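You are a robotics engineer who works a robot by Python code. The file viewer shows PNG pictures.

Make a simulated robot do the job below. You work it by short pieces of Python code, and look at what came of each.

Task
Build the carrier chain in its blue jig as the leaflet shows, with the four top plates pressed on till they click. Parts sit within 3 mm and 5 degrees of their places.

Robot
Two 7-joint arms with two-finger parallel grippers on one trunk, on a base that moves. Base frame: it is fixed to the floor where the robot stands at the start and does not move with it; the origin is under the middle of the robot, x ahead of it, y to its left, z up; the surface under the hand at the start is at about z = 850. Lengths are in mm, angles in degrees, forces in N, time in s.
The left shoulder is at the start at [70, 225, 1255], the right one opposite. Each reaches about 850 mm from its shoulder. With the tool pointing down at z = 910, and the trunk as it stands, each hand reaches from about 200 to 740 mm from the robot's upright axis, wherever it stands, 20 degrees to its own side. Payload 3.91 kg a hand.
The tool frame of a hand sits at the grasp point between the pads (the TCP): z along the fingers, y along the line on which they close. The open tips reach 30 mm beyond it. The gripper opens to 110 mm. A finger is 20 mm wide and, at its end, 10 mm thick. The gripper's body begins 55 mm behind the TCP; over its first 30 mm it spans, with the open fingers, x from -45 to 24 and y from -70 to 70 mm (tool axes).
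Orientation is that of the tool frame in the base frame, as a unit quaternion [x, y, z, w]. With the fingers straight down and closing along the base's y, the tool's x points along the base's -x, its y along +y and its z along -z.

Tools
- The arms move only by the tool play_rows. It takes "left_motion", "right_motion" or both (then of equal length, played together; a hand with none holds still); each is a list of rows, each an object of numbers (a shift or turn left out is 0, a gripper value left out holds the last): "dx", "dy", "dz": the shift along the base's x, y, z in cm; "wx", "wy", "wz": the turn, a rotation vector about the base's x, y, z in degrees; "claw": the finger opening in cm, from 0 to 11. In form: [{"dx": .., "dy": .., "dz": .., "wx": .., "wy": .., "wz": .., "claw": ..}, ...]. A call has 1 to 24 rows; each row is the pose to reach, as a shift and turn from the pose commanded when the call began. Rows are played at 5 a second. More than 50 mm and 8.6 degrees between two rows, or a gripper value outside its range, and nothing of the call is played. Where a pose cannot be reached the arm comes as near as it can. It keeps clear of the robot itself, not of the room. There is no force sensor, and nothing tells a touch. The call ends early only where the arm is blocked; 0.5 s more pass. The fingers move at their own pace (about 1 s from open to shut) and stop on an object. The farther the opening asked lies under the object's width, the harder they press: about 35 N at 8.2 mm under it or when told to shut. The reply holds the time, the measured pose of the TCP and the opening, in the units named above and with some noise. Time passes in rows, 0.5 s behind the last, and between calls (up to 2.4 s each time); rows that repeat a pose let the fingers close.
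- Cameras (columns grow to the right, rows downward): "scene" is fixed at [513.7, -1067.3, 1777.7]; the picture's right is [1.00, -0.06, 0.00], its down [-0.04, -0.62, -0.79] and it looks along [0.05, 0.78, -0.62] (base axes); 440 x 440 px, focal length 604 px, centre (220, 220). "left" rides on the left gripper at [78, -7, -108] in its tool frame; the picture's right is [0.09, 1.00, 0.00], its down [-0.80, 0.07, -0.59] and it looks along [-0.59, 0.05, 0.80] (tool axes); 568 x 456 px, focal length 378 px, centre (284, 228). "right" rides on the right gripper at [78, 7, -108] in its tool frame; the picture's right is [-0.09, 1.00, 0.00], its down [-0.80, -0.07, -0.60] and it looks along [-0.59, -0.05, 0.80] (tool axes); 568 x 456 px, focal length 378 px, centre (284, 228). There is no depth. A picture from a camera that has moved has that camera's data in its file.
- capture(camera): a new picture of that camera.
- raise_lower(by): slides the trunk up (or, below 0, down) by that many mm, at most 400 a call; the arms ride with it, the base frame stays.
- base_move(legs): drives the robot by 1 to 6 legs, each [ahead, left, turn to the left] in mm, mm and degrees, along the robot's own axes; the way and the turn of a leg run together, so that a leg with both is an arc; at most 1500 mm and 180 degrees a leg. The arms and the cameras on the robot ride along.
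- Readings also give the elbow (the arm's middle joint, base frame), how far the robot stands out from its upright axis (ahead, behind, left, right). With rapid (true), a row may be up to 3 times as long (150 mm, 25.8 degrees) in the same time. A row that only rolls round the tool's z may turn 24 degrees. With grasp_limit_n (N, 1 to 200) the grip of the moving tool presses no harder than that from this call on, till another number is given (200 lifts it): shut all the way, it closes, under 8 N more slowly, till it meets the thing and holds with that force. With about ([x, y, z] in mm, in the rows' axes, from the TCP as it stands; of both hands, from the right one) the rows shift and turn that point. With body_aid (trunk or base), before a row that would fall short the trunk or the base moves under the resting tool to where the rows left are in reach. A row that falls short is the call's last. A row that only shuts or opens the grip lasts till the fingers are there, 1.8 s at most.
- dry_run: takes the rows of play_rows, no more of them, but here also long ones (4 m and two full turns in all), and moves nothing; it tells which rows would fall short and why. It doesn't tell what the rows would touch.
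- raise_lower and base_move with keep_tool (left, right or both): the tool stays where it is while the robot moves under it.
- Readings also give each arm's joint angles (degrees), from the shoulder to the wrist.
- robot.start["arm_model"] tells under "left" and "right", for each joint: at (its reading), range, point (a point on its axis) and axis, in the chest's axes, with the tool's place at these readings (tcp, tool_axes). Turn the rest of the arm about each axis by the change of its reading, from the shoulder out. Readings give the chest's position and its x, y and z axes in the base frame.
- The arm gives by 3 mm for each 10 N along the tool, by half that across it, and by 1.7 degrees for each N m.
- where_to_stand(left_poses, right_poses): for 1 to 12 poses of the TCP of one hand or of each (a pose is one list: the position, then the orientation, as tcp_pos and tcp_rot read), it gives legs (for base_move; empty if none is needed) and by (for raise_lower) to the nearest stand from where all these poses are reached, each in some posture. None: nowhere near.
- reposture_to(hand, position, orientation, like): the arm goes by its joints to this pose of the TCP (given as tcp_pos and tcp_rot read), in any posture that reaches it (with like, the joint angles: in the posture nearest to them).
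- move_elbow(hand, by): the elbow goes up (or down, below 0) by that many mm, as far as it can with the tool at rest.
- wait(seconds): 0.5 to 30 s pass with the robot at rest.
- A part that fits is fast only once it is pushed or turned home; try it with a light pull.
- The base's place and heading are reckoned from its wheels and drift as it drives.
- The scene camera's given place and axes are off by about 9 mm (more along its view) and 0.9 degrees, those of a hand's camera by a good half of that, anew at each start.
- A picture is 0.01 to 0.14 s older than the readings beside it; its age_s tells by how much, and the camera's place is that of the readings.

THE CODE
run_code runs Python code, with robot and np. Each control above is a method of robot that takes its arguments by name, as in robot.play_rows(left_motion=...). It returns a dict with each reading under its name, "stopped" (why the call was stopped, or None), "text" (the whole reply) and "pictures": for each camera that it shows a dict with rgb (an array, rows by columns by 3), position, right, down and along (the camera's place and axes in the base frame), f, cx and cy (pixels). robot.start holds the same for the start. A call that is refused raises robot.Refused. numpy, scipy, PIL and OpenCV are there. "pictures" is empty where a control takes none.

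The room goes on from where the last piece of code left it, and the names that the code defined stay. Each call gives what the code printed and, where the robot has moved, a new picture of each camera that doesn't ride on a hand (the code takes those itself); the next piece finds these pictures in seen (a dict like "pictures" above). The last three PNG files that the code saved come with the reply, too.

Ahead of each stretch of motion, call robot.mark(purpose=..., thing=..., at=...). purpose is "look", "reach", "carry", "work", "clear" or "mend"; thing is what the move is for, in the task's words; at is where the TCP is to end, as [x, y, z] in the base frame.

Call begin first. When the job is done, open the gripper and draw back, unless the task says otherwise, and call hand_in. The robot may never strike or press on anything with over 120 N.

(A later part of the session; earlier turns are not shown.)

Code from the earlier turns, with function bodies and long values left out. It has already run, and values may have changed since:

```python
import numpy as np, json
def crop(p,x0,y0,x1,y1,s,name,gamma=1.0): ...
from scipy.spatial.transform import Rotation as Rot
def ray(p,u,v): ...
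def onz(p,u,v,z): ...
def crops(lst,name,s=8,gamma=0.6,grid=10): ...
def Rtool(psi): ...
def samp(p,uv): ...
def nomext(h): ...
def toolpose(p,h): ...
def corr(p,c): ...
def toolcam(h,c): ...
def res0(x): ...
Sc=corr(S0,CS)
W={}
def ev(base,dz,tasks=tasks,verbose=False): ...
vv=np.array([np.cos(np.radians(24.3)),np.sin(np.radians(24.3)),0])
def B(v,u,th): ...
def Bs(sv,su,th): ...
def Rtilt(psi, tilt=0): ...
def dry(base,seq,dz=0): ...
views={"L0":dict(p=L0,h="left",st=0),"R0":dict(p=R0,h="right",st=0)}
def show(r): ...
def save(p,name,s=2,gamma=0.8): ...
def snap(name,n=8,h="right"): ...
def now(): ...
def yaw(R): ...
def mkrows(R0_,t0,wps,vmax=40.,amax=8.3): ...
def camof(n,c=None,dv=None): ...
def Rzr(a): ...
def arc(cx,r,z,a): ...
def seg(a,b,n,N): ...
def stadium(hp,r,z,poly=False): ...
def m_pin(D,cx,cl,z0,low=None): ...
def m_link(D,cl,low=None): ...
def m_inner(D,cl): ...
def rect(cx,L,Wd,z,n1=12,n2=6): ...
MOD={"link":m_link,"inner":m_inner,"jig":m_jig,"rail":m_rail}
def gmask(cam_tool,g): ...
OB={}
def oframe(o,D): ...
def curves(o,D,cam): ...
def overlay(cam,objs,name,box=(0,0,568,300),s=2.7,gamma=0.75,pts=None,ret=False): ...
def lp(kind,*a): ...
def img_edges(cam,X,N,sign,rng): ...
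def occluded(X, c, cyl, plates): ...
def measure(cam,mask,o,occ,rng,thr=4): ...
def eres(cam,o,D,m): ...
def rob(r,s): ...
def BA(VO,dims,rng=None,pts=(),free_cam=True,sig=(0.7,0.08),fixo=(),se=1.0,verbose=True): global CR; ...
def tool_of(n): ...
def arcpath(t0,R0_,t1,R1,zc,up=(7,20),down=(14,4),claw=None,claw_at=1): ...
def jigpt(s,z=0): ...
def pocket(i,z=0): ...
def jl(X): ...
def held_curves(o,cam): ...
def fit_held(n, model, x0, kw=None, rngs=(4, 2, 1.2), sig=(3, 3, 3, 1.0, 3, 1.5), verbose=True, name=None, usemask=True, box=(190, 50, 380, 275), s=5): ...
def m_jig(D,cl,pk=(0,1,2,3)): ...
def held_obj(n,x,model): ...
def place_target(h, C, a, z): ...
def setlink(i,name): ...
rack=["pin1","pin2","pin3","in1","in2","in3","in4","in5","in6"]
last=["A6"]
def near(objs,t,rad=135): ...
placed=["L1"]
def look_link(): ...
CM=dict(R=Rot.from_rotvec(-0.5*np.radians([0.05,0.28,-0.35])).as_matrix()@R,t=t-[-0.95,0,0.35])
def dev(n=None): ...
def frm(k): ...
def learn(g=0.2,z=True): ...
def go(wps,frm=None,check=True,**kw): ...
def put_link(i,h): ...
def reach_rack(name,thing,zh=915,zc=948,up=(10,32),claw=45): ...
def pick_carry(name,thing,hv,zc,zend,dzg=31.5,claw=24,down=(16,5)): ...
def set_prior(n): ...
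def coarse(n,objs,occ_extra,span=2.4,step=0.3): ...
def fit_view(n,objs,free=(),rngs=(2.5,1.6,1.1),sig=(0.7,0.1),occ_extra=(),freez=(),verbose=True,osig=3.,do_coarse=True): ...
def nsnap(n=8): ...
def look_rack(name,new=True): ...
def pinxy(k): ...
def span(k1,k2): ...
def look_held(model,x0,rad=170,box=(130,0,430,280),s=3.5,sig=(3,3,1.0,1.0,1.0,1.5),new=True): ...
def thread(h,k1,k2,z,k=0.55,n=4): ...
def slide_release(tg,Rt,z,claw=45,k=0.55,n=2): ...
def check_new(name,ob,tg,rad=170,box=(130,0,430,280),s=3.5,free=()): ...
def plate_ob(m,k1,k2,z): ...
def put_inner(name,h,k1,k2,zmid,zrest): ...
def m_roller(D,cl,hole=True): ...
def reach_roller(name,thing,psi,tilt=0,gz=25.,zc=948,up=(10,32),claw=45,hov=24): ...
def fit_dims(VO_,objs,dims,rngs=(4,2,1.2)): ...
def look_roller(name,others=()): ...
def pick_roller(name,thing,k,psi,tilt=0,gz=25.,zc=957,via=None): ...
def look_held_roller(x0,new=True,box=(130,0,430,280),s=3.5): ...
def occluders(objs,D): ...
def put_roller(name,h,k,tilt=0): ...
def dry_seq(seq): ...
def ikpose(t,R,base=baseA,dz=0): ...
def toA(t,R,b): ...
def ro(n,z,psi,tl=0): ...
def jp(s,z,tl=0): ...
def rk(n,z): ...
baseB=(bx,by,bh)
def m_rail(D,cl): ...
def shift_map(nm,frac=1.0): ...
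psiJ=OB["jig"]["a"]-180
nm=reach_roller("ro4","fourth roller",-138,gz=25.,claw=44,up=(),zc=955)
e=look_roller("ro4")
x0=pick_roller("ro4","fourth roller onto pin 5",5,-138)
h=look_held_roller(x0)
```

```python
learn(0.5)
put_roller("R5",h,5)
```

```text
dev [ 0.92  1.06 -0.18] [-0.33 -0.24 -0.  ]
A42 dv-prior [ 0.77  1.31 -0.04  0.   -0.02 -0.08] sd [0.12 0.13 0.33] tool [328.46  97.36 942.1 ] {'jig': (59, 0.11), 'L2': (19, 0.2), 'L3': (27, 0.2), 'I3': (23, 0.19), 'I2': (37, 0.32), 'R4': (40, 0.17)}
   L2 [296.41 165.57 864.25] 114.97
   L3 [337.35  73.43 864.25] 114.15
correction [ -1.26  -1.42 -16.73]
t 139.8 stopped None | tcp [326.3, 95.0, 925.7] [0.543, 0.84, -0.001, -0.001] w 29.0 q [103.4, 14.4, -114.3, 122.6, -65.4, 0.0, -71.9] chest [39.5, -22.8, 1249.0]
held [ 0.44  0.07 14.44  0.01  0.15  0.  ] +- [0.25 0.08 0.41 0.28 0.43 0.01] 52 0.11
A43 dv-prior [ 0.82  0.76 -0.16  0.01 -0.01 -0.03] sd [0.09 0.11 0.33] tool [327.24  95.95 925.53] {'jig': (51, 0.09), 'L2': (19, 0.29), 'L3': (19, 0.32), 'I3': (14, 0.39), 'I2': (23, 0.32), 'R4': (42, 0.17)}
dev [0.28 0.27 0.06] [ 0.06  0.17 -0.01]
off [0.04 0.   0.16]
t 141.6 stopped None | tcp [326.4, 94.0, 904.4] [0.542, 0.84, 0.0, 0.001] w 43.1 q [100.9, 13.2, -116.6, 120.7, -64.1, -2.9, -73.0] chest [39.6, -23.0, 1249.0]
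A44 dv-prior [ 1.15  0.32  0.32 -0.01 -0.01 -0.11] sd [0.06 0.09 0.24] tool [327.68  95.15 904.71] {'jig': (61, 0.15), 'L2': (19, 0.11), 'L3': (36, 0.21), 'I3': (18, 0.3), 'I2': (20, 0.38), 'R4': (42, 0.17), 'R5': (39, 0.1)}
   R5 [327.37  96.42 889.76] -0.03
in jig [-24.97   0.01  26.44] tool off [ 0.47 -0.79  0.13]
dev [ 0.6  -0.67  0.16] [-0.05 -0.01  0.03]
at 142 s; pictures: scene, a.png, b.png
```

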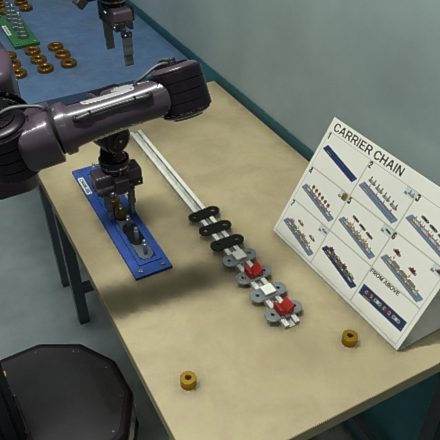

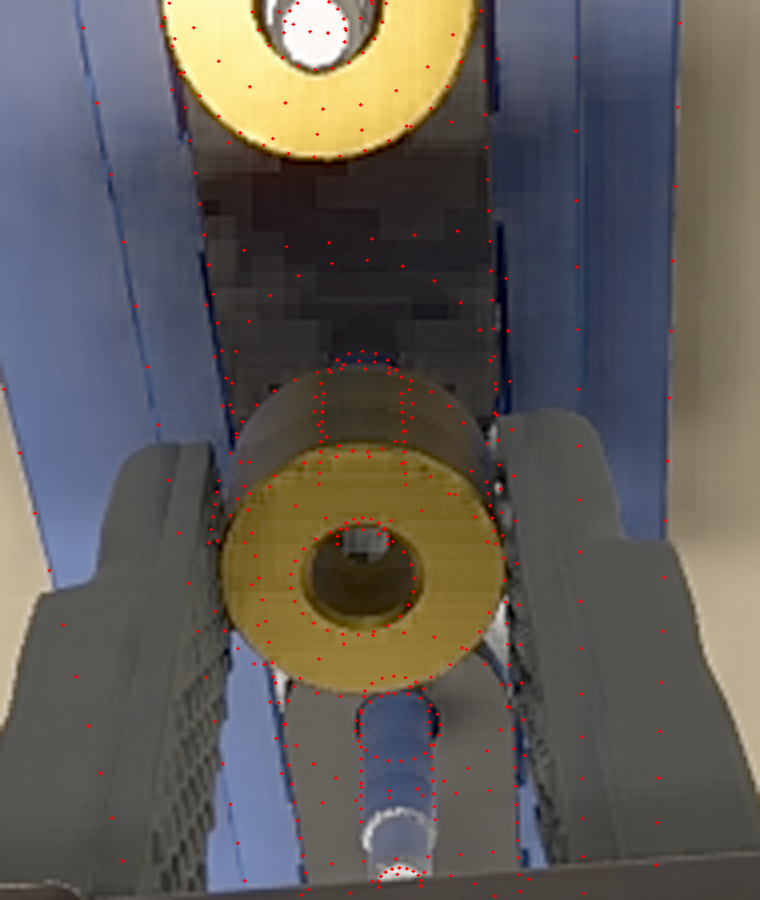

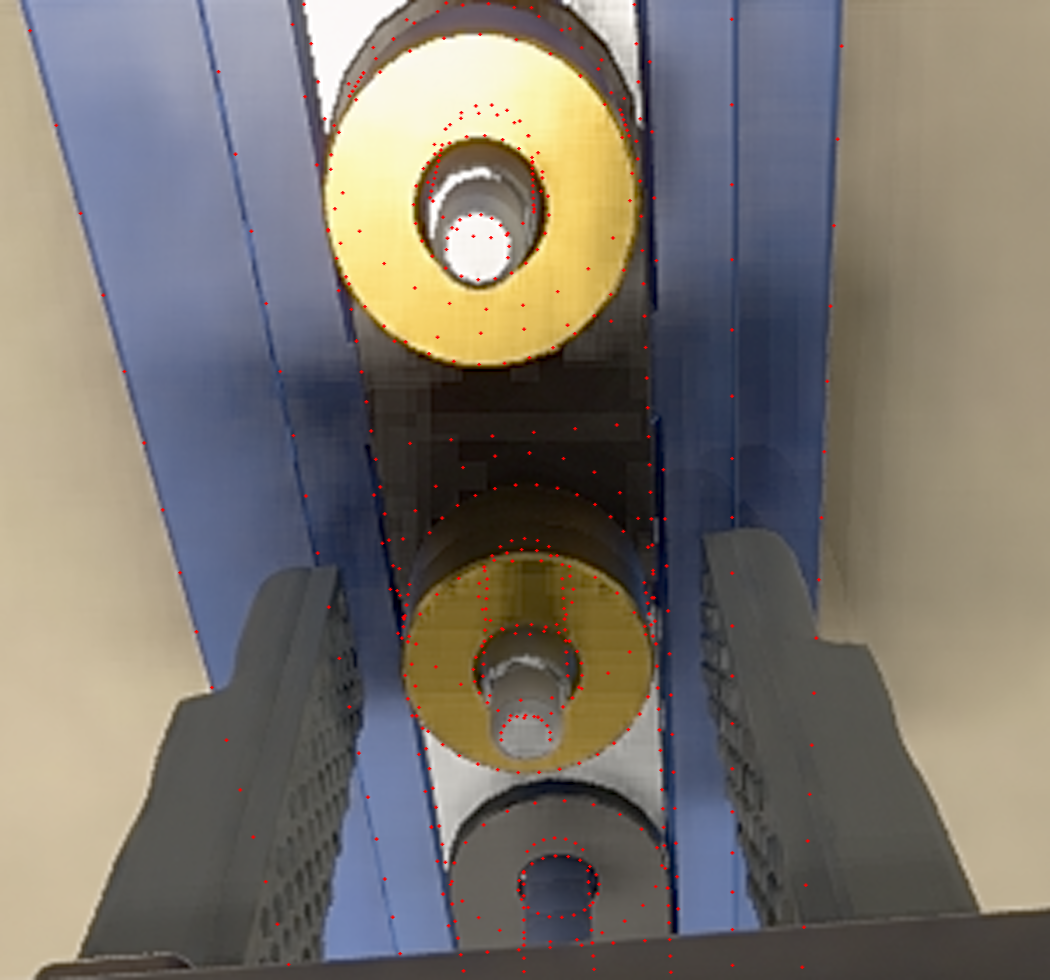

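```python
OB["R5"]["z"]=889.5
b0,b1=onz(Sc,270+15/5,110+600/5,846),onz(Sc,270+640/5,110+1205/5,846);e1=(b1-b0)/np.linalg.norm(b1-b0)
d=ray(Sc,270+322/5,110+33/5);o=Sc["position"];top=o+d*((b0-o)@e1)/(d@e1);e2=(top-b0)/np.linalg.norm(top-b0);nl=np.cross(e1,e2);nl*=np.sign(nl@-vv)
print(b0,b1,top,np.degrees(np.arccos(e2[2])))
handpts=np.array([(x,y,z) for x in(-10,10) for y in(-42,42) for z in(30,0)]+[(x,y,z) for x in(-45,24) for y in(-70,70) for z in(-55,-110)]+[(x,y,z) for x in(60,115) for y in(-25,35) for z in(-90,-140)],float)
for psi,tl in((-120,-8),(-110,-8),(-130,-8)):
    Rg=Rtilt(psi,tl);tg=np.array([OB["ro6"]["x"],OB["ro6"]["y"],858.7])-26*Rg[:,2]
    print(psi,tl,((handpts@Rg.T+tg-b0)@nl).min(),ikpose(tg,Rg,baseB),dry_seq([(CM["t"]+[0,0,40],CM["R"]),(tg+[0,0,50],Rg),(tg,Rg)]))
def arcpath(t0,R0_,t1,R1,zc,up=(7,20),down=(14,4),claw=None,claw_at=1):
    t0=np.array(t0,float);t1=np.array(t1,float)
    rv=Rot.from_matrix(R1@R0_.T).as_rotvec();ang=np.degrees(np.linalg.norm(rv));L=np.linalg.norm((t1-t0)[:2])
    n=int(max(np.ceil(ang/8.3),np.ceil(L*1.5/44),3));ra=None
    if n>15: n=int(np.ceil(L/46))+3;ra=3.
    wps=[dict(t=t0+[0,0,h],R=R0_) for h in up]
    za=t0[2]+(up[-1] if up else 0);zb=t1[2]+(down[0] if down else 0)
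    for i in range(1,n+1):
        s=i/n
        if ra: e=(i*i/(2*ra) if i<ra else (n-ra-(n-i)**2/(2*ra) if i>n-ra else i-ra/2))/(n-ra)
        else: e=s*s*(3-2*s)
        zu=za+(zc-za)*np.sin(np.pi/2*min(1,i/2.5)) if zc>za else za+(zc-za)*min(1,2*s)
        z=zb+(zu-zb)*np.sin(np.pi/2*min(1,(n-i)/2.))
        wps.append(dict(t=np.r_[t0[:2]+(t1-t0)[:2]*e,z],R=Rot.from_rotvec(rv*s).as_matrix()@R0_))
    wps+=[dict(t=t1+[0,0,h],R=R1) for h in list(down[1:])+([0] if down else [])]
    for w in wps: w["v"]=49.5
    if claw is not None: wps[min(len(wps)-1,len(up)+claw_at)]["claw"]=claw
    return wps
```

```text
[692.    40.57 846.  ] [ 886.   -338.12  846.  ] [ 825.48  108.95 1110.19] 29.582336668698414
-120 -8 38.91623744837243 (array([  83.,   45., -129.,   22.,  -57.,   43., -131.]), np.float64(0.0), 18) every row is in reach
-110 -8 34.86398617868272 (array([  83.,   43., -136.,   20.,  -53.,   50., -136.]), np.float64(0.0), 11) every row is in reach
-130 -8 42.116090679736345 (array([  83.,   47., -122.,   24.,  -60.,   36., -124.]), np.float64(0.0), 22) every row is in reach
at 142 s; pictures: scene
```

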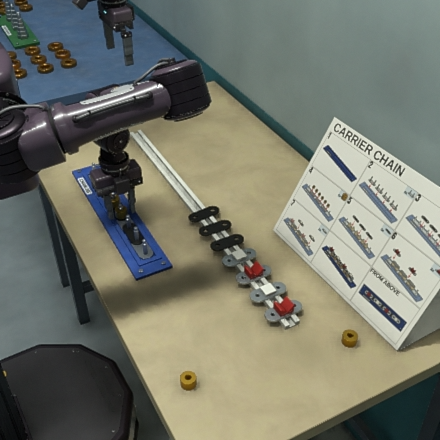

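```python
nm=reach_roller("ro6","fifth roller",-128,tilt=-8,gz=25.8,claw=44,up=(10,30),zc=950)
e=look_roller("ro6");print(e,tool_of(nm)[1]-CM["t"])
```

```text
t 146.9 stopped None | tcp [790.6, -317.4, 907.5] [0.895, 0.441, 0.063, -0.03] w 43.1 q [92.5, 53.0, -127.0, 36.3, -60.8, 33.0, -123.2] chest [41.0, -23.4, 1249.2]
ro6 [ 792.7  -311.65] 58 0.24
0.23999999887003015 [-0.48 -0.67 -0.2 ]
at 147 s; pictures: scene, a.png
```

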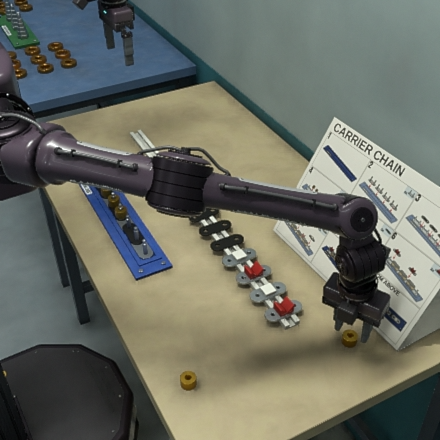

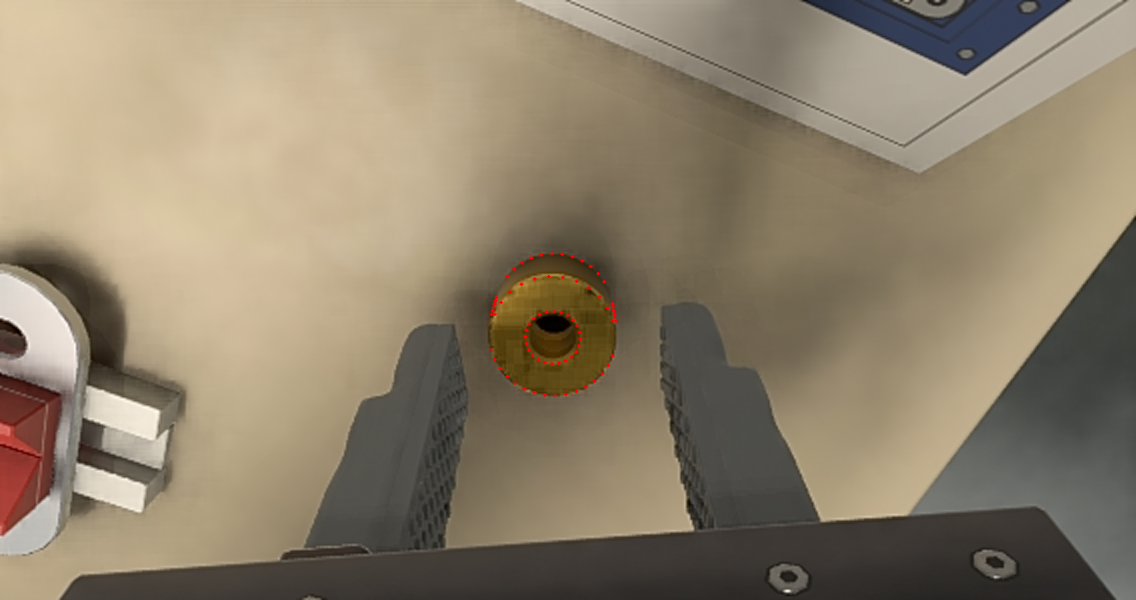

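```python
x0=pick_roller("ro6","fifth roller onto pin 6",6,-128,tilt=-8,gz=25.8);print(x0)
h=look_held_roller(x0)
```

```text
t 148.5 stopped None | tcp [790.4, -314.8, 885.1] [0.897, 0.436, 0.062, -0.032] w 28.9 q [88.3, 51.2, -126.5, 33.5, -57.9, 34.6, -121.5] chest [41.1, -23.3, 1249.2]
t 153.4 stopped None | tcp [349.4, 46.5, 942.6] [0.543, 0.837, 0.04, -0.061] w 28.8 q [103.0, 36.0, -113.2, 133.7, -63.4, -4.2, -82.6] chest [40.0, -22.1, 1248.0]
[ 1.41 -0.   15.8   0.   -8.    0.  ]
held [ 1.32  0.1  15.54  0.03 -7.72  0.  ] +- [0.27 0.09 0.44 0.28 0.44 0.01] 50 0.12
A46 dv-prior [ 0.35  0.53  0.45  0.01 -0.04 -0.09] sd [0.11 0.12 0.27] tool [349.52  47.37 943.4 ] {'jig': (64, 0.1), 'L3': (34, 0.21), 'L4': (40, 0.19), 'I3': (26, 0.16), 'I2': (8, 0.13), 'R5': (35, 0.23)}
dev [0.48 0.02 0.45] [ 0.3  -0.12 -0.14]
at 153 s; pictures: scene, a.png
```

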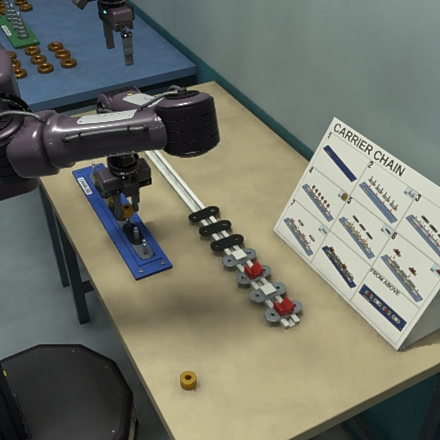

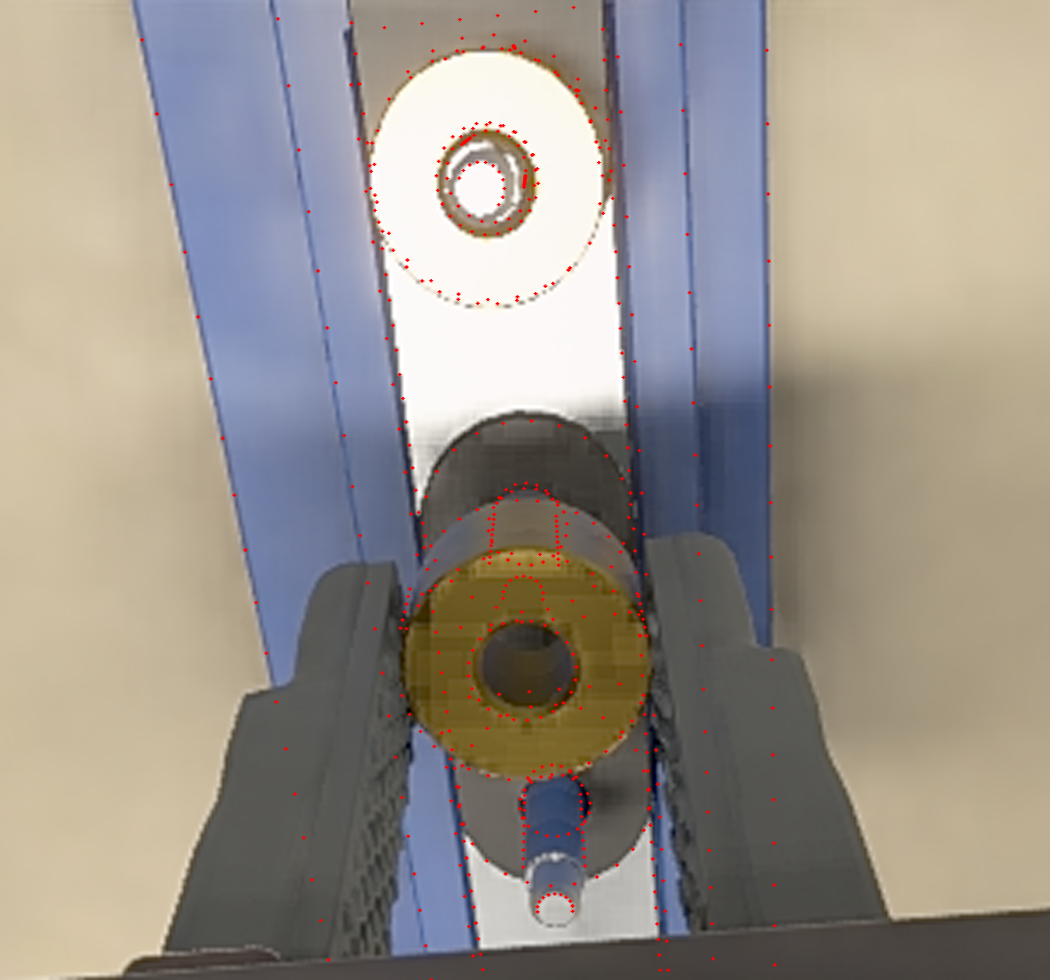

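```python
put_roller("R6",h,6,tilt=-8)
for psi,tl in((-110,0),(-95,0),(-110,8)):
    Rg=Rtilt(psi,tl);tg=np.array([OB["ro5"]["x"],OB["ro5"]["y"],858.7])-25*Rg[:,2]
    print(psi,tl,ikpose(tg,Rg,baseB),dry_seq([(CM["t"]+[0,0,40],CM["R"]),(tg+[0,0,60],Rg),(tg,Rg),(tg+[0,0,60],Rg),(pinxy(7)+[0,0,955],Rtilt(psiJ,tl)),(pinxy(7)+[0,0,904],Rtilt(psiJ,tl))]))
```

```text
A46 dv-prior [ 0.39  0.57  0.5  -0.   -0.03 -0.07] sd [0.13 0.14 0.31] tool [349.57  47.41 943.44] {'jig': (64, 0.08), 'L3': (35, 0.2), 'L4': (41, 0.19), 'I3': (28, 0.13), 'I2': (8, 0.21), 'R5': (34, 0.27)}
   L3 [337.35  73.52 864.25] 114.12
   L4 [378.51 -17.92 864.25] 114.48
correction [ -0.66   0.07 -17.53]
t 154.7 stopped None | tcp [348.3, 47.0, 924.9] [0.542, 0.837, 0.036, -0.058] w 28.8 q [100.7, 35.2, -114.9, 132.0, -62.2, -6.6, -84.1] chest [39.7, -21.6, 1248.0]
held [ 1.39  0.1  15.42  0.05 -7.69  0.  ] +- [0.27 0.09 0.45 0.28 0.42 0.01] 49 0.1
A47 dv-prior [ 0.61  0.13  0.89 -0.01 -0.03 -0.07] sd [0.1  0.1  0.29] tool [349.3   47.35 926.17] {'jig': (57, 0.11), 'L3': (34, 0.28), 'L4': (20, 0.37), 'I3': (23, 0.13), 'I2': (8, 0.14), 'R5': (36, 0.34)}
dev [ 0.63 -0.09  0.48] [ 0.11  0.14 -0.15]
off [ 0.4  -0.13  0.26]
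t 156.5 stopped None | tcp [349.0, 47.4, 905.7] [0.539, 0.839, 0.035, -0.059] w 43.1 q [97.9, 34.3, -116.8, 130.0, -60.5, -9.6, -86.5] chest [40.0, -21.9, 1248.0]
A48 dv-prior [ 0.85 -0.26  0.19  0.02 -0.04 -0.02] sd [0.07 0.09 0.29] tool [349.49  47.06 905.24] {'jig': (58, 0.11), 'L3': (43, 0.42), 'I3': (30, 0.4), 'I2': (7, 0.23), 'R5': (37, 0.39), 'R6': (48, 0.09)}
   R6 [347.51  50.58 889.78] 0.0
in jig [-75.05   0.33  26.46] tool off [ 0.58 -0.42  0.13]
dev [ 0.86 -0.46  0.34] [-0.07  0.19  0.24]
-110 0 (array([  55.,  112.,  -89.,  113.,  -56.,   -0., -132.]), np.float64(0.0), 28) right hand would fall short: row 5 (row 5: joint 4, 5 at its end (1 is at the shoulder); short by 183.0 mm and 20.0 degrees; another posture of the ar
-95 0 (array([  55.,  112.,  -89.,  113.,  -56.,   -0., -147.]), np.float64(0.0), 25) right hand would fall short: row 5 (row 5: joint 4, 5 at its end (1 is at the shoulder); short by 183.0 mm and 13.0 degrees; another posture of the ar
-110 8 (array([  53.,  106.,  -84.,  112.,  -65.,   -7., -127.]), np.float64(0.1), 19) right hand would fall short: row 5, 6 (row 5: joint 1, 2 at its end (1 is at the shoulder); short by 29.0 mm and 3.0 degrees; another posture of the a
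at 157 s; pictures: scene, a.png, b.png
```

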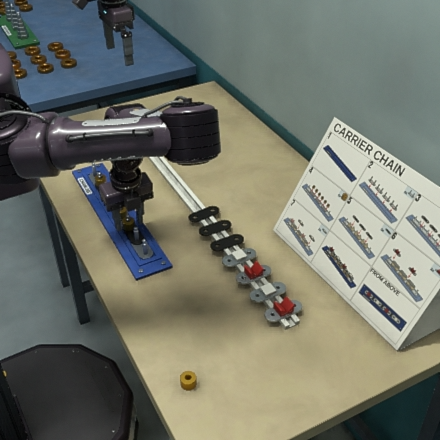

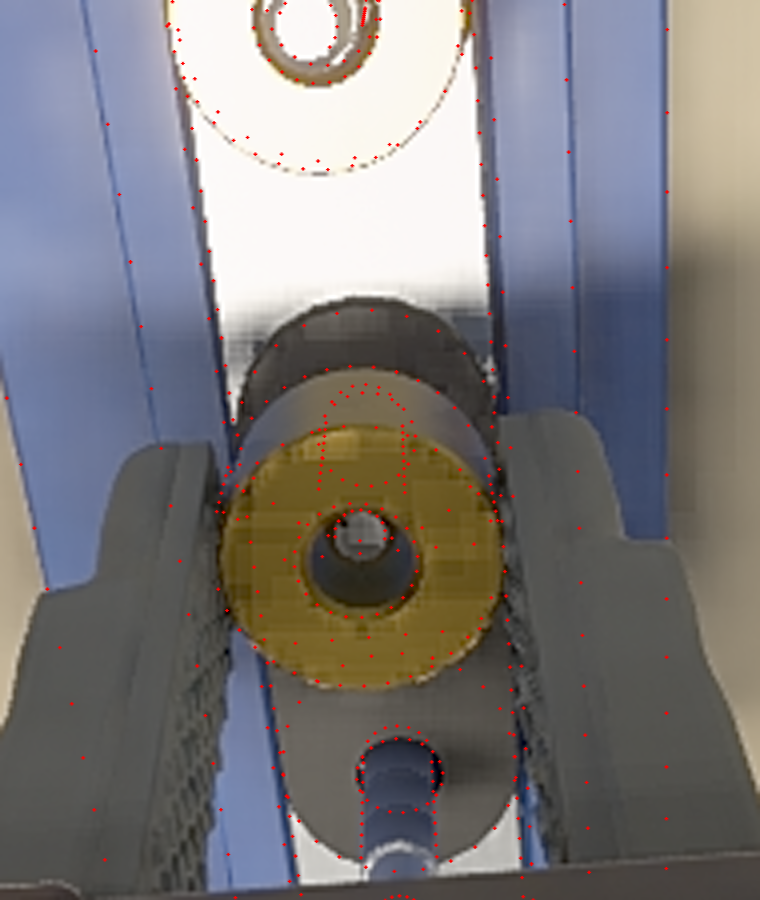

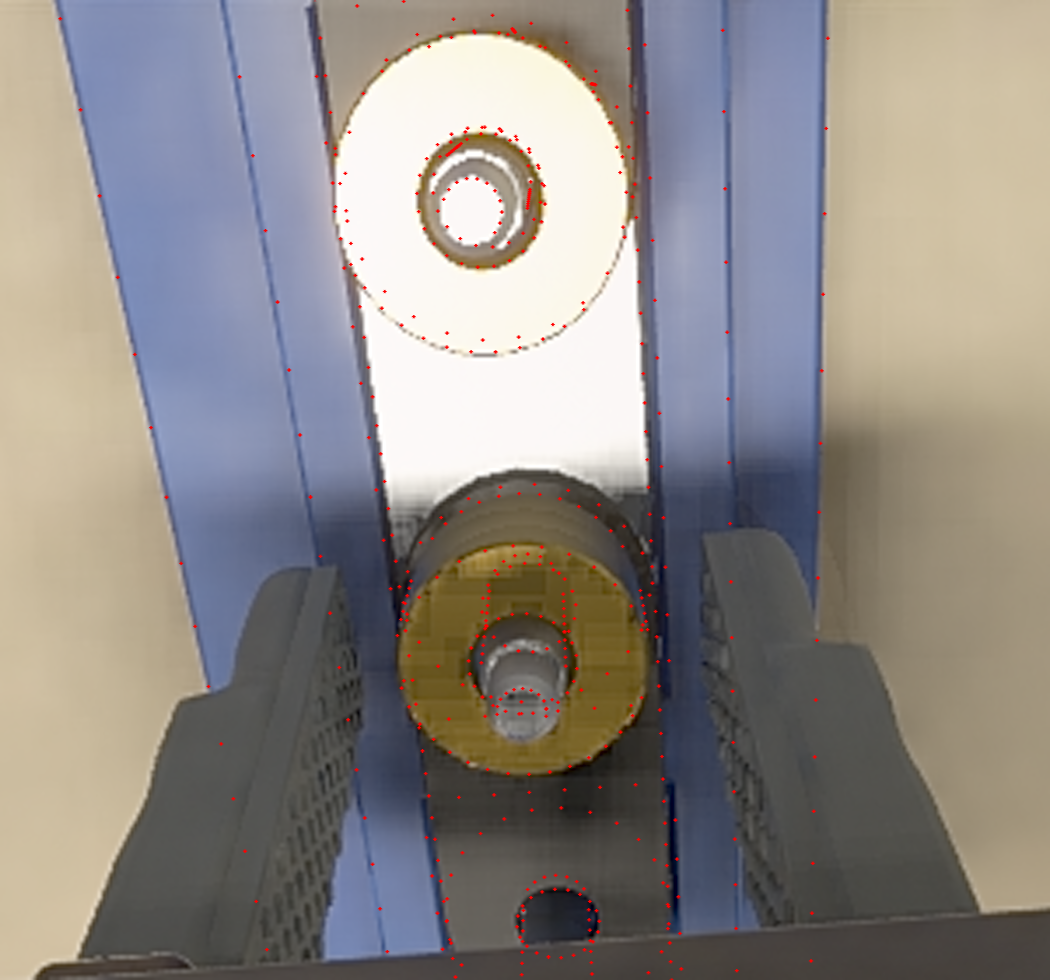

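```python
OB["R6"]["z"]=889.5
_arc=arcpath
BULGE=[0.]
def arcpath(t0,R0_,t1,R1,zc,**kw):
    t0=np.array(t0,float);t1=np.array(t1,float);b=BULGE[0]
    if not b: return _arc(t0,R0_,t1,R1,zc,**kw)
    d=(t1-t0)*[1,1,0];L=np.linalg.norm(d);far=t0+d*1.25;far[2]=t1[2]
    wps=_arc(t0,R0_,far,R1,zc,**kw)
    for w in wps:
        e=float(np.clip((w["t"]-t0)@d/L**2/1.25,0,1));w["t"]=np.r_[(t0+d*e+vv*b*4*e*(1-e))[:2],w["t"][2]]
    return wps
def bow(a,Ra,b_,Rb,bl,z):
    return [(np.r_[(a+(b_-a)*e+vv*bl*4*e*(1-e))[:2],z],Rot.from_rotvec(e*Rot.from_matrix(Rb@Ra.T).as_rotvec()).as_matrix()@Ra) for e in(0.15,.3,.5,.7,.85,1)]
for psi,bl in((-110,60),(-110,100),(-100,100),(-100,130)):
    Rg=Rtool(psi);tg=np.array([OB["ro5"]["x"],OB["ro5"]["y"],883.7]);P7=pinxy(7)+[0,0,904];RJ=Rtool(psiJ)
    print(psi,bl,dry_seq([(CM["t"]+[0,0,35],CM["R"])]+bow(CM["t"],CM["R"],tg,Rg,bl,945)+[(tg,Rg),(tg+[0,0,30],Rg)]+bow(tg,Rg,P7,RJ,bl,953)+[(P7,RJ),(P7+[0,0,40],RJ),rk("in6",940),rk("in6",892)]))
```

```text
-110 60 right hand would fall short: row 12, 16 (row 12: joint 5 at its end (1 is at the shoulder); short by 31.0 mm and 3.0 degrees; another posture of the a
-110 100 right hand would fall short: row 12, 16 (row 12: joint 5 at its end (1 is at the shoulder); short by 72.0 mm and 7.0 degrees; another posture of the a
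-100 100 right hand would fall short: row 12, 16 (row 12: joint 5 at its end (1 is at the shoulder); short by 72.0 mm and 5.0 degrees; another posture of the a
-100 130 right hand would fall short: row 11, 16 (row 11: joint 5 at its end (1 is at the shoulder); short by 15.0 mm and 1.0 degrees; another posture of the a
at 157 s; pictures: scene
```

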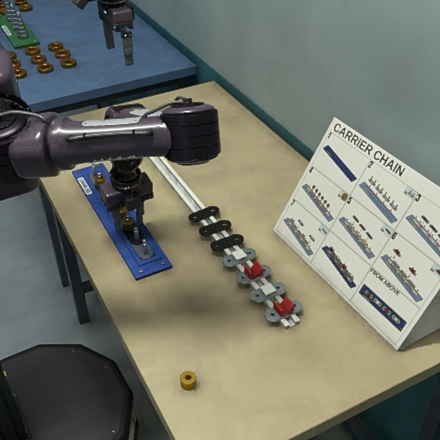

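```python
def dz_seq(seq,dz): return dry_seq([(np.array(t)-[0,0,dz],R) for t,R in seq])
for dz,psi,tl,bl in((50,-100,0,60),(50,-100,0,100),(80,-100,0,60),(80,-100,0,100),(0,-75,12,100),(0,-110,0,190),(0,-80,18,100)):
    Rg=Rtilt(psi,tl);tg=np.array([OB["ro5"]["x"],OB["ro5"]["y"],883.7]);P7=pinxy(7)+[0,0,904];RJ=Rtilt(psiJ,tl)
    s0=[(CM["t"]+[0,0,max(35,dz)],CM["R"])]
    print(dz,psi,tl,bl,dz_seq(s0+bow(CM["t"],CM["R"],tg,Rg,bl,945)+[(tg,Rg),(tg+[0,0,30],Rg)]+bow(tg,Rg,P7,RJ,bl,953)+[(P7,RJ),(P7+[0,0,40],RJ),rk("in6",940),rk("in6",892)],dz))
for dz in(50,80):
    print(dz,dz_seq([(CM["t"]+[0,0,dz],CM["R"]),rk("in4",930),rk("in4",892),jp(100,950),jp(100,915),rk("r2",940),rk("r2",892),jp(150,955),jp(150,905),jp(150,950),rk("w2",940),jp(-150,960),jp(-150,905)],dz))
```

```text
50 -100 0 60 every row is in reach
50 -100 0 100 every row is in reach
80 -100 0 60 every row is in reach
80 -100 0 100 every row is in reach
0 -75 12 100 right hand would fall short: row 6, 7, 8, 9, 10, 11 (row 6: joint 3, 5 at its end (1 is at the shoulder); short by 77.0 mm and 3.0 degrees; another po
0 -110 0 190 right hand would fall short: row 11, 16 (row 11: joint 5 at its end (1 is at the shoulder); short by 67.0 mm and 4.0 degrees; another posture of the a
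0 -80 18 100 right hand would fall short: row 6, 7, 8, 9, 10, 11 (row 6: joint 3, 5 at its end (1 is at the shoulder); short by 74.0 mm and 4.0 degrees; another po
50 every row is in reach
80 every row is in reach
at 157 s; pictures: scene
```

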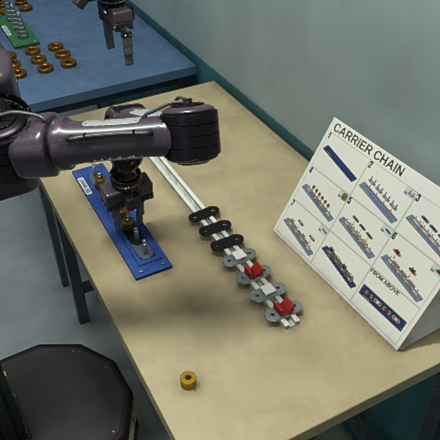

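```python
robot.mark(purpose="clear",thing="fifth roller",at=(CM["t"]+[0,0,60]).tolist())
r=robot.raise_lower(by=60);show(r);CM["t"]=CM["t"]+[0,0,60]
nm=nsnap();objs=["jig"]+near(placed,CM["t"],170);cam=fit_view(nm,objs,sig=(1.5,0.1));learn(0.7);overlay(cam,objs,"b.png",box=(130,0,430,280),s=3.5,gamma=0.6)
for bl in(0,30,60):
    Rg=Rtool(-100);tg=np.array([OB["ro5"]["x"],OB["ro5"]["y"],883.7]);P7=pinxy(7)+[0,0,904];RJ=Rtool(psiJ)
    print(bl,dry_seq(bow(CM["t"],CM["R"],tg,Rg,bl,948)+[(tg,Rg),(tg+[0,0,30],Rg)]+bow(tg,Rg,P7,RJ,bl,955)+[(P7,RJ),(P7+[0,0,40],RJ),rk("in6",940),rk("in6",892)]))
```

```text
t 157.8 stopped None | tcp [347.6, 46.3, 965.2] [0.539, 0.839, 0.035, -0.059] w 43.1 q [98.1, 34.0, -117.3, 129.9, -60.1, -9.6, -86.4] chest [39.4, -21.2, 1308.6]
A49 dv-prior [ 0.59  0.64 -0.24  0.   -0.02 -0.08] sd [0.14 0.15 0.33] tool [349.22  47.36 964.82] {'jig': (92, 0.15), 'L3': (49, 0.21), 'L4': (51, 0.2), 'I3': (42, 0.2), 'I2': (9, 0.11), 'R5': (41, 0.28), 'R6': (45, 0.29)}
dev [ 0.42 -0.07 -0.08] [-0.06  0.11  0.2 ]
0 every row is in reach
30 every row is in reach
60 every row is in reach
at 158 s; pictures: scene, b.png
```

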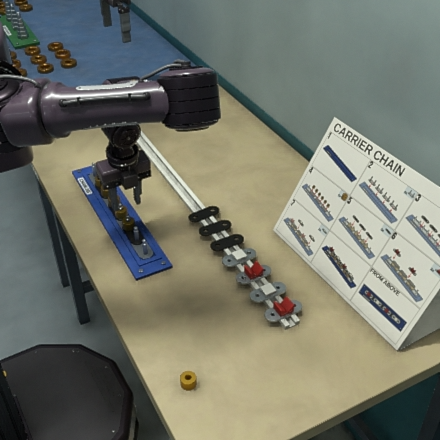

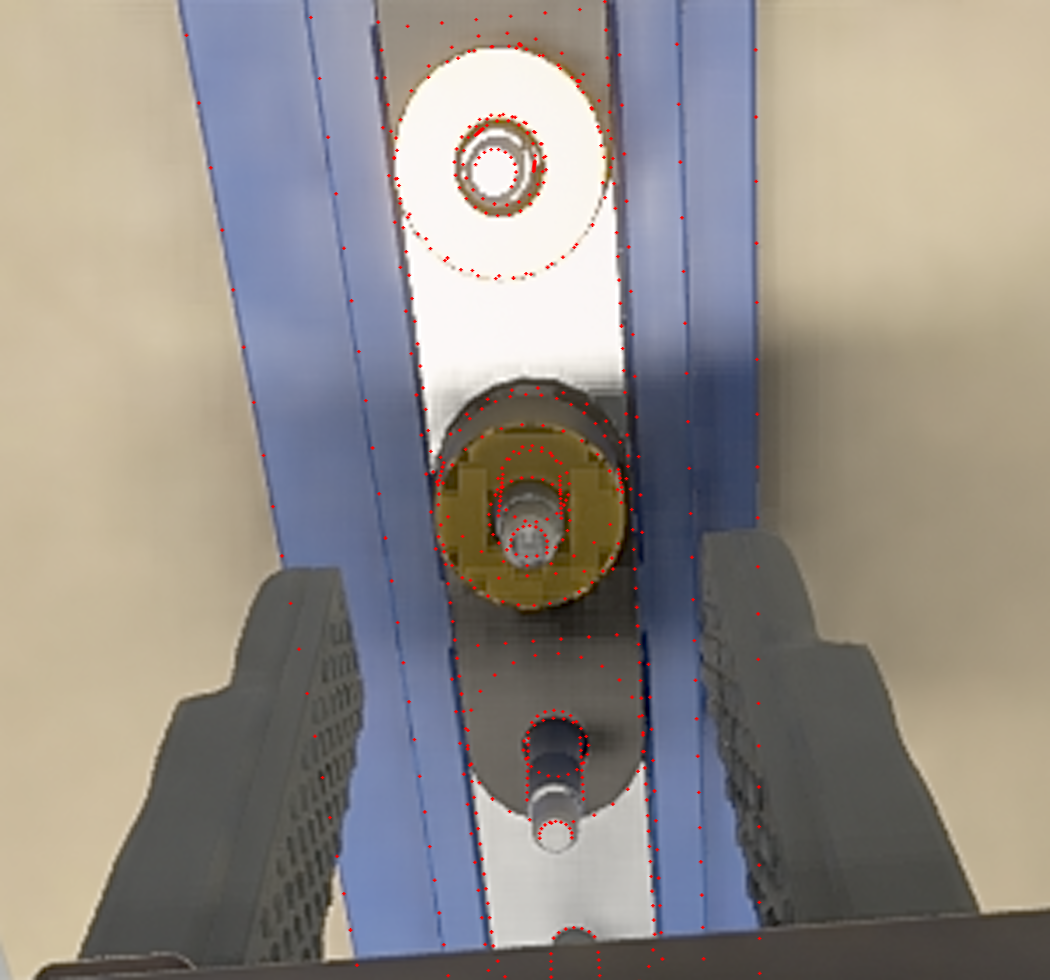

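```python
BULGE[0]=35.
nm=reach_roller("ro5","sixth roller",-100,gz=25.,claw=44,up=(),zc=950)
e=look_roller("ro5");print(e,tool_of(nm)[1]-CM["t"])
```

```text
t 161.9 stopped None | tcp [480.3, -393.8, 908.3] [0.767, 0.642, 0.001, 0.001] w 43.1 q [84.3, 111.6, -114.0, 108.7, -61.1, -7.1, -148.3] chest [38.1, -25.1, 1310.2]
ro5 [ 477.54 -387.86] 71 0.16
0.11999999947742034 [ 0.45 -1.68  0.15]
at 162 s; pictures: scene, a.png
```

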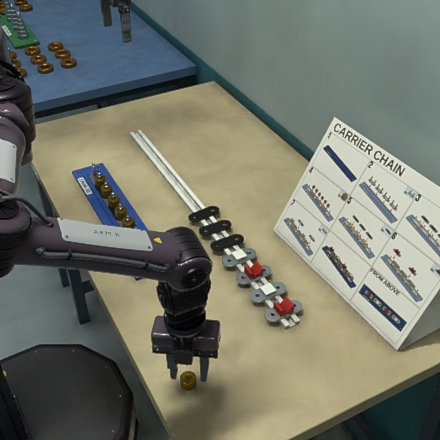

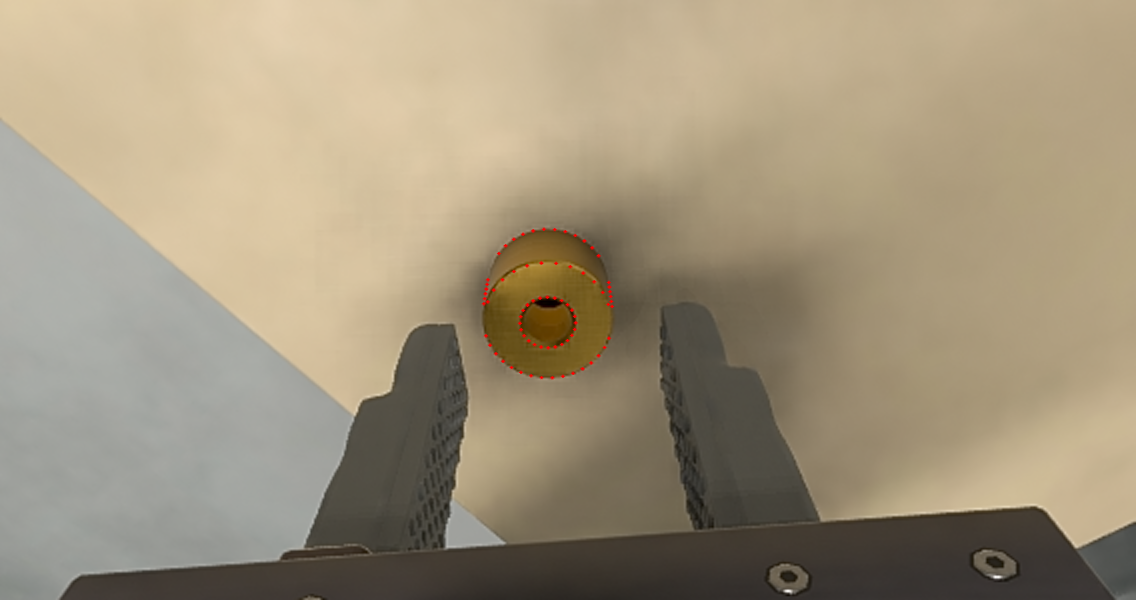

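```python
x0=pick_roller("ro5","sixth roller onto pin 7",7,-100);print(x0);BULGE[0]=0.
h=look_held_roller(x0)
```

```text
t 164.4 stopped None | tcp [475.4, -388.3, 884.6] [0.766, 0.643, -0.002, -0.001] w 29.3 q [82.8, 109.0, -117.3, 107.5, -56.7, -7.3, -147.4] chest [39.5, -24.6, 1306.4]
t 169.2 stopped None | tcp [366.8, 2.8, 943.1] [0.545, 0.838, 0.002, -0.001] w 29.3 q [91.1, 37.6, -115.5, 128.5, -69.2, -14.8, -89.1] chest [39.5, -22.6, 1310.9]
[ 0.   0.  14.9  0.   0.   0. ]
held [ 0.44  0.05 14.45 -0.03  0.12  0.  ] +- [0.25 0.08 0.4  0.28 0.44 0.01] 52 0.1
A51 dv-prior [-0.11  0.52 -0.18  0.   -0.02 -0.03] sd [0.11 0.12 0.27] tool [367.24   4.38 942.47] {'jig': (62, 0.17), 'L3': (18, 0.32), 'L4': (29, 0.17), 'I3': (35, 0.28), 'R6': (41, 0.18)}
dev [-0.91 -0.46  0.07] [ 0.38 -0.03 -0.19]
at 169 s; pictures: scene, a.png
```

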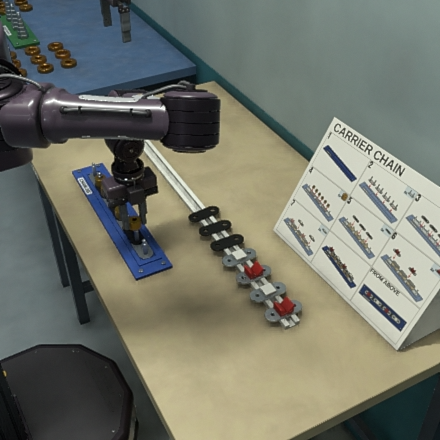

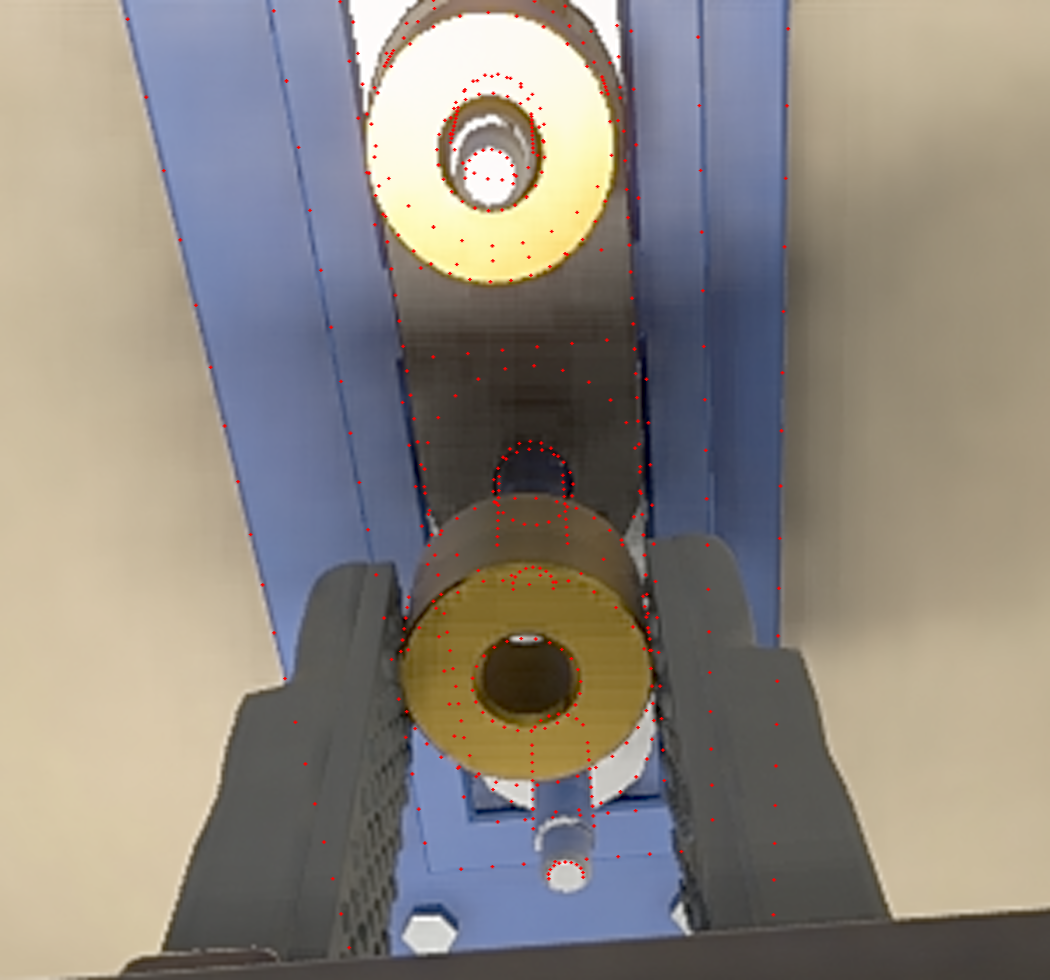

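```python
put_roller("R7",h,7)
```

```text
A51 dv-prior [-0.09  0.56 -0.19 -0.01 -0.01 -0.03] sd [0.13 0.13 0.3 ] tool [367.26   4.42 942.46] {'jig': (62, 0.2), 'L3': (18, 0.21), 'L4': (31, 0.19), 'I3': (34, 0.29), 'R6': (41, 0.2)}
   L3 [337.34  73.69 864.25] 114.15
   L4 [378.54 -17.87 864.25] 114.5
correction [  1.04   0.02 -17.31]
t 170.6 stopped None | tcp [369.0, 2.7, 925.9] [0.545, 0.838, -0.002, 0.0] w 29.3 q [89.0, 36.8, -116.7, 126.0, -67.8, -16.3, -90.9] chest [39.1, -22.2, 1310.9]
held [ 0.54  0.06 14.3  -0.07  0.05  0.  ] +- [0.26 0.08 0.41 0.28 0.44 0.01] 52 0.1
A52 dv-prior [ 0.19  1.18  0.23 -0.01 -0.06  0.04] sd [0.09 0.1  0.27] tool [368.79   4.89 925.59] {'jig': (58, 0.13), 'L3': (18, 0.22), 'L4': (30, 0.1), 'I3': (29, 0.28), 'R6': (42, 0.19)}
dev [0.1  0.28 0.47] [ 0.04  0.2  -0.28]
off [0.49 0.45 0.44]
t 172.1 stopped None | tcp [366.7, 3.5, 903.2] [0.542, 0.841, -0.001, 0.003] w 43.2 q [86.3, 35.7, -118.4, 123.6, -65.6, -19.3, -93.0] chest [39.4, -22.6, 1310.9]
A53 dv-prior [-0.05  0.4   0.61 -0.02 -0.05 -0.06] sd [0.06 0.08 0.21] tool [367.58   4.17 904.75] {'jig': (60, 0.14), 'L3': (18, 0.25), 'L4': (54, 0.21), 'I3': (30, 0.2), 'R6': (41, 0.24), 'R7': (37, 0.1)}
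   R7 [367.91   5.22 889.9 ] 0.0
in jig [-124.78    0.22   26.58] tool off [-0.71 -0.27  0.4 ]
dev [-0.67 -0.15  0.61] [-0.1  -0.06  0.14]
at 172 s; pictures: scene, a.png, b.png
```

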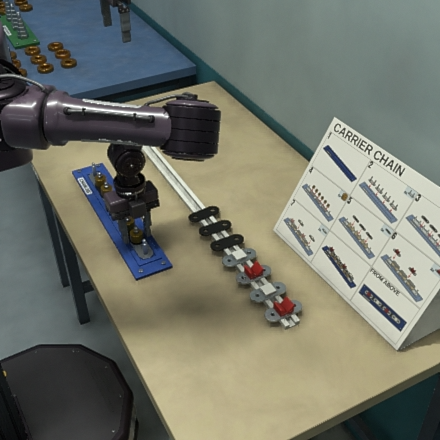

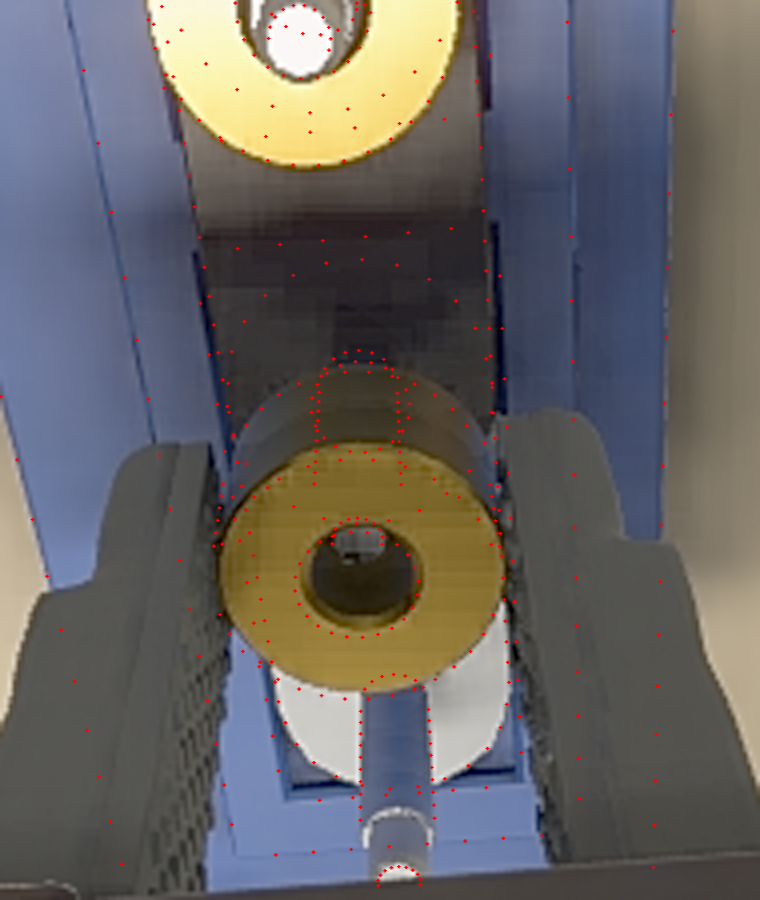

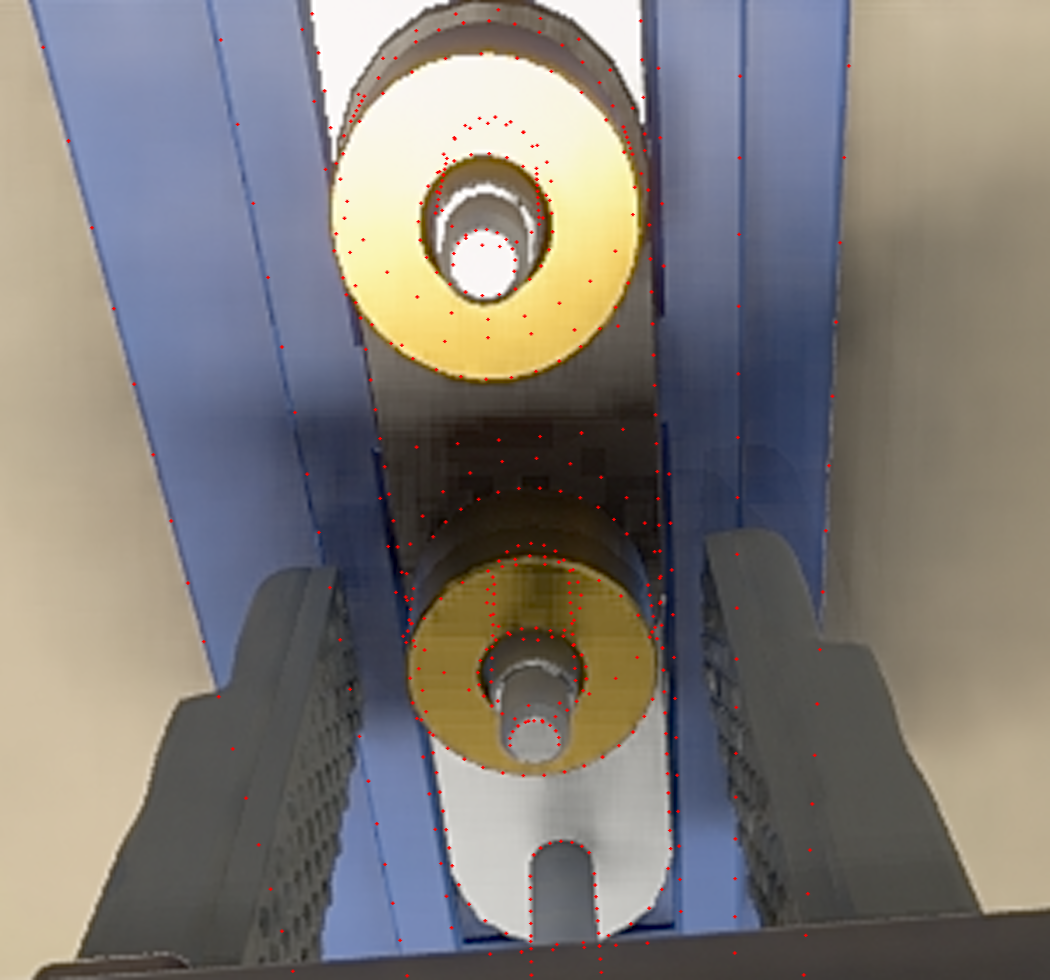

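```python
OB["R7"]["z"]=889.5
print(rack)
reach_rack("in6","fourth inner plate",zh=912,up=(10,30))
C,a,_=span(6,7)
pick_carry("in6","fourth inner plate onto the rollers on pins 6 and 7",C+[0,0,938.5],953,920,down=(9,3))
h=look_held("inner",[0,0,25.7,0,0,0],sig=(3,3,0.4,0.7,0.5,1.5))
```

```text
['in4', 'in5', 'in6']
t 175.4 stopped None | tcp [574.0, -18.4, 911.1] [0.977, 0.211, -0.004, 0.002] w 43.2 q [87.2, 45.2, -110.3, 92.9, -68.1, -3.1, -40.0] chest [42.0, -22.5, 1305.0]
A54 dv-prior [ 0.21 -0.69 -0.39 -0.06 -0.   -0.09] sd [0.25 0.46 0.27] tool [574.64 -18.52 911.3 ] {'in4': (61, 0.15), 'in5': (60, 0.11), 'in6': (88, 0.27), 'rail': (74, 0.1)}
   in4 [525.99  93.92 866.06] 29.31
   in5 [550.29  38.62 866.06] 23.99
   in6 [574.87 -16.3  866.06] 23.98
dev [-0.51 -1.67 -0.7 ] [-0.31  0.26 -0.16]
t 176.8 stopped None | tcp [574.6, -16.6, 893.4] [0.978, 0.209, 0.001, 0.001] w 33.7 q [85.0, 44.2, -110.8, 91.1, -65.6, -4.3, -40.6] chest [41.9, -22.4, 1305.0]
t 180.3 stopped None | tcp [356.5, 28.0, 937.0] [0.544, 0.839, 0.0, -0.001] w 33.7 q [91.4, 31.3, -114.6, 126.2, -69.6, -13.0, -84.9] chest [39.5, -21.0, 1304.5]
held [-0.19  0.07 25.81  0.08  0.44  0.17] +- [0.18 0.08 0.33 0.64 0.3  0.18] 67 0.2
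A55 dv-prior [ 0.14  0.5   0.16 -0.   -0.03 -0.04] sd [0.14 0.12 0.33] tool [357.53  28.47 938.17] {'jig': (55, 0.13), 'L3': (18, 0.25), 'L4': (17, 0.2), 'I3': (9, 0.67), 'R5': (9, 0.1), 'R6': (16, 0.21)}
dev [-0.34  0.6  -0.33] [ 0.11  0.05 -0.19]
at 180 s; pictures: scene, a.png
```

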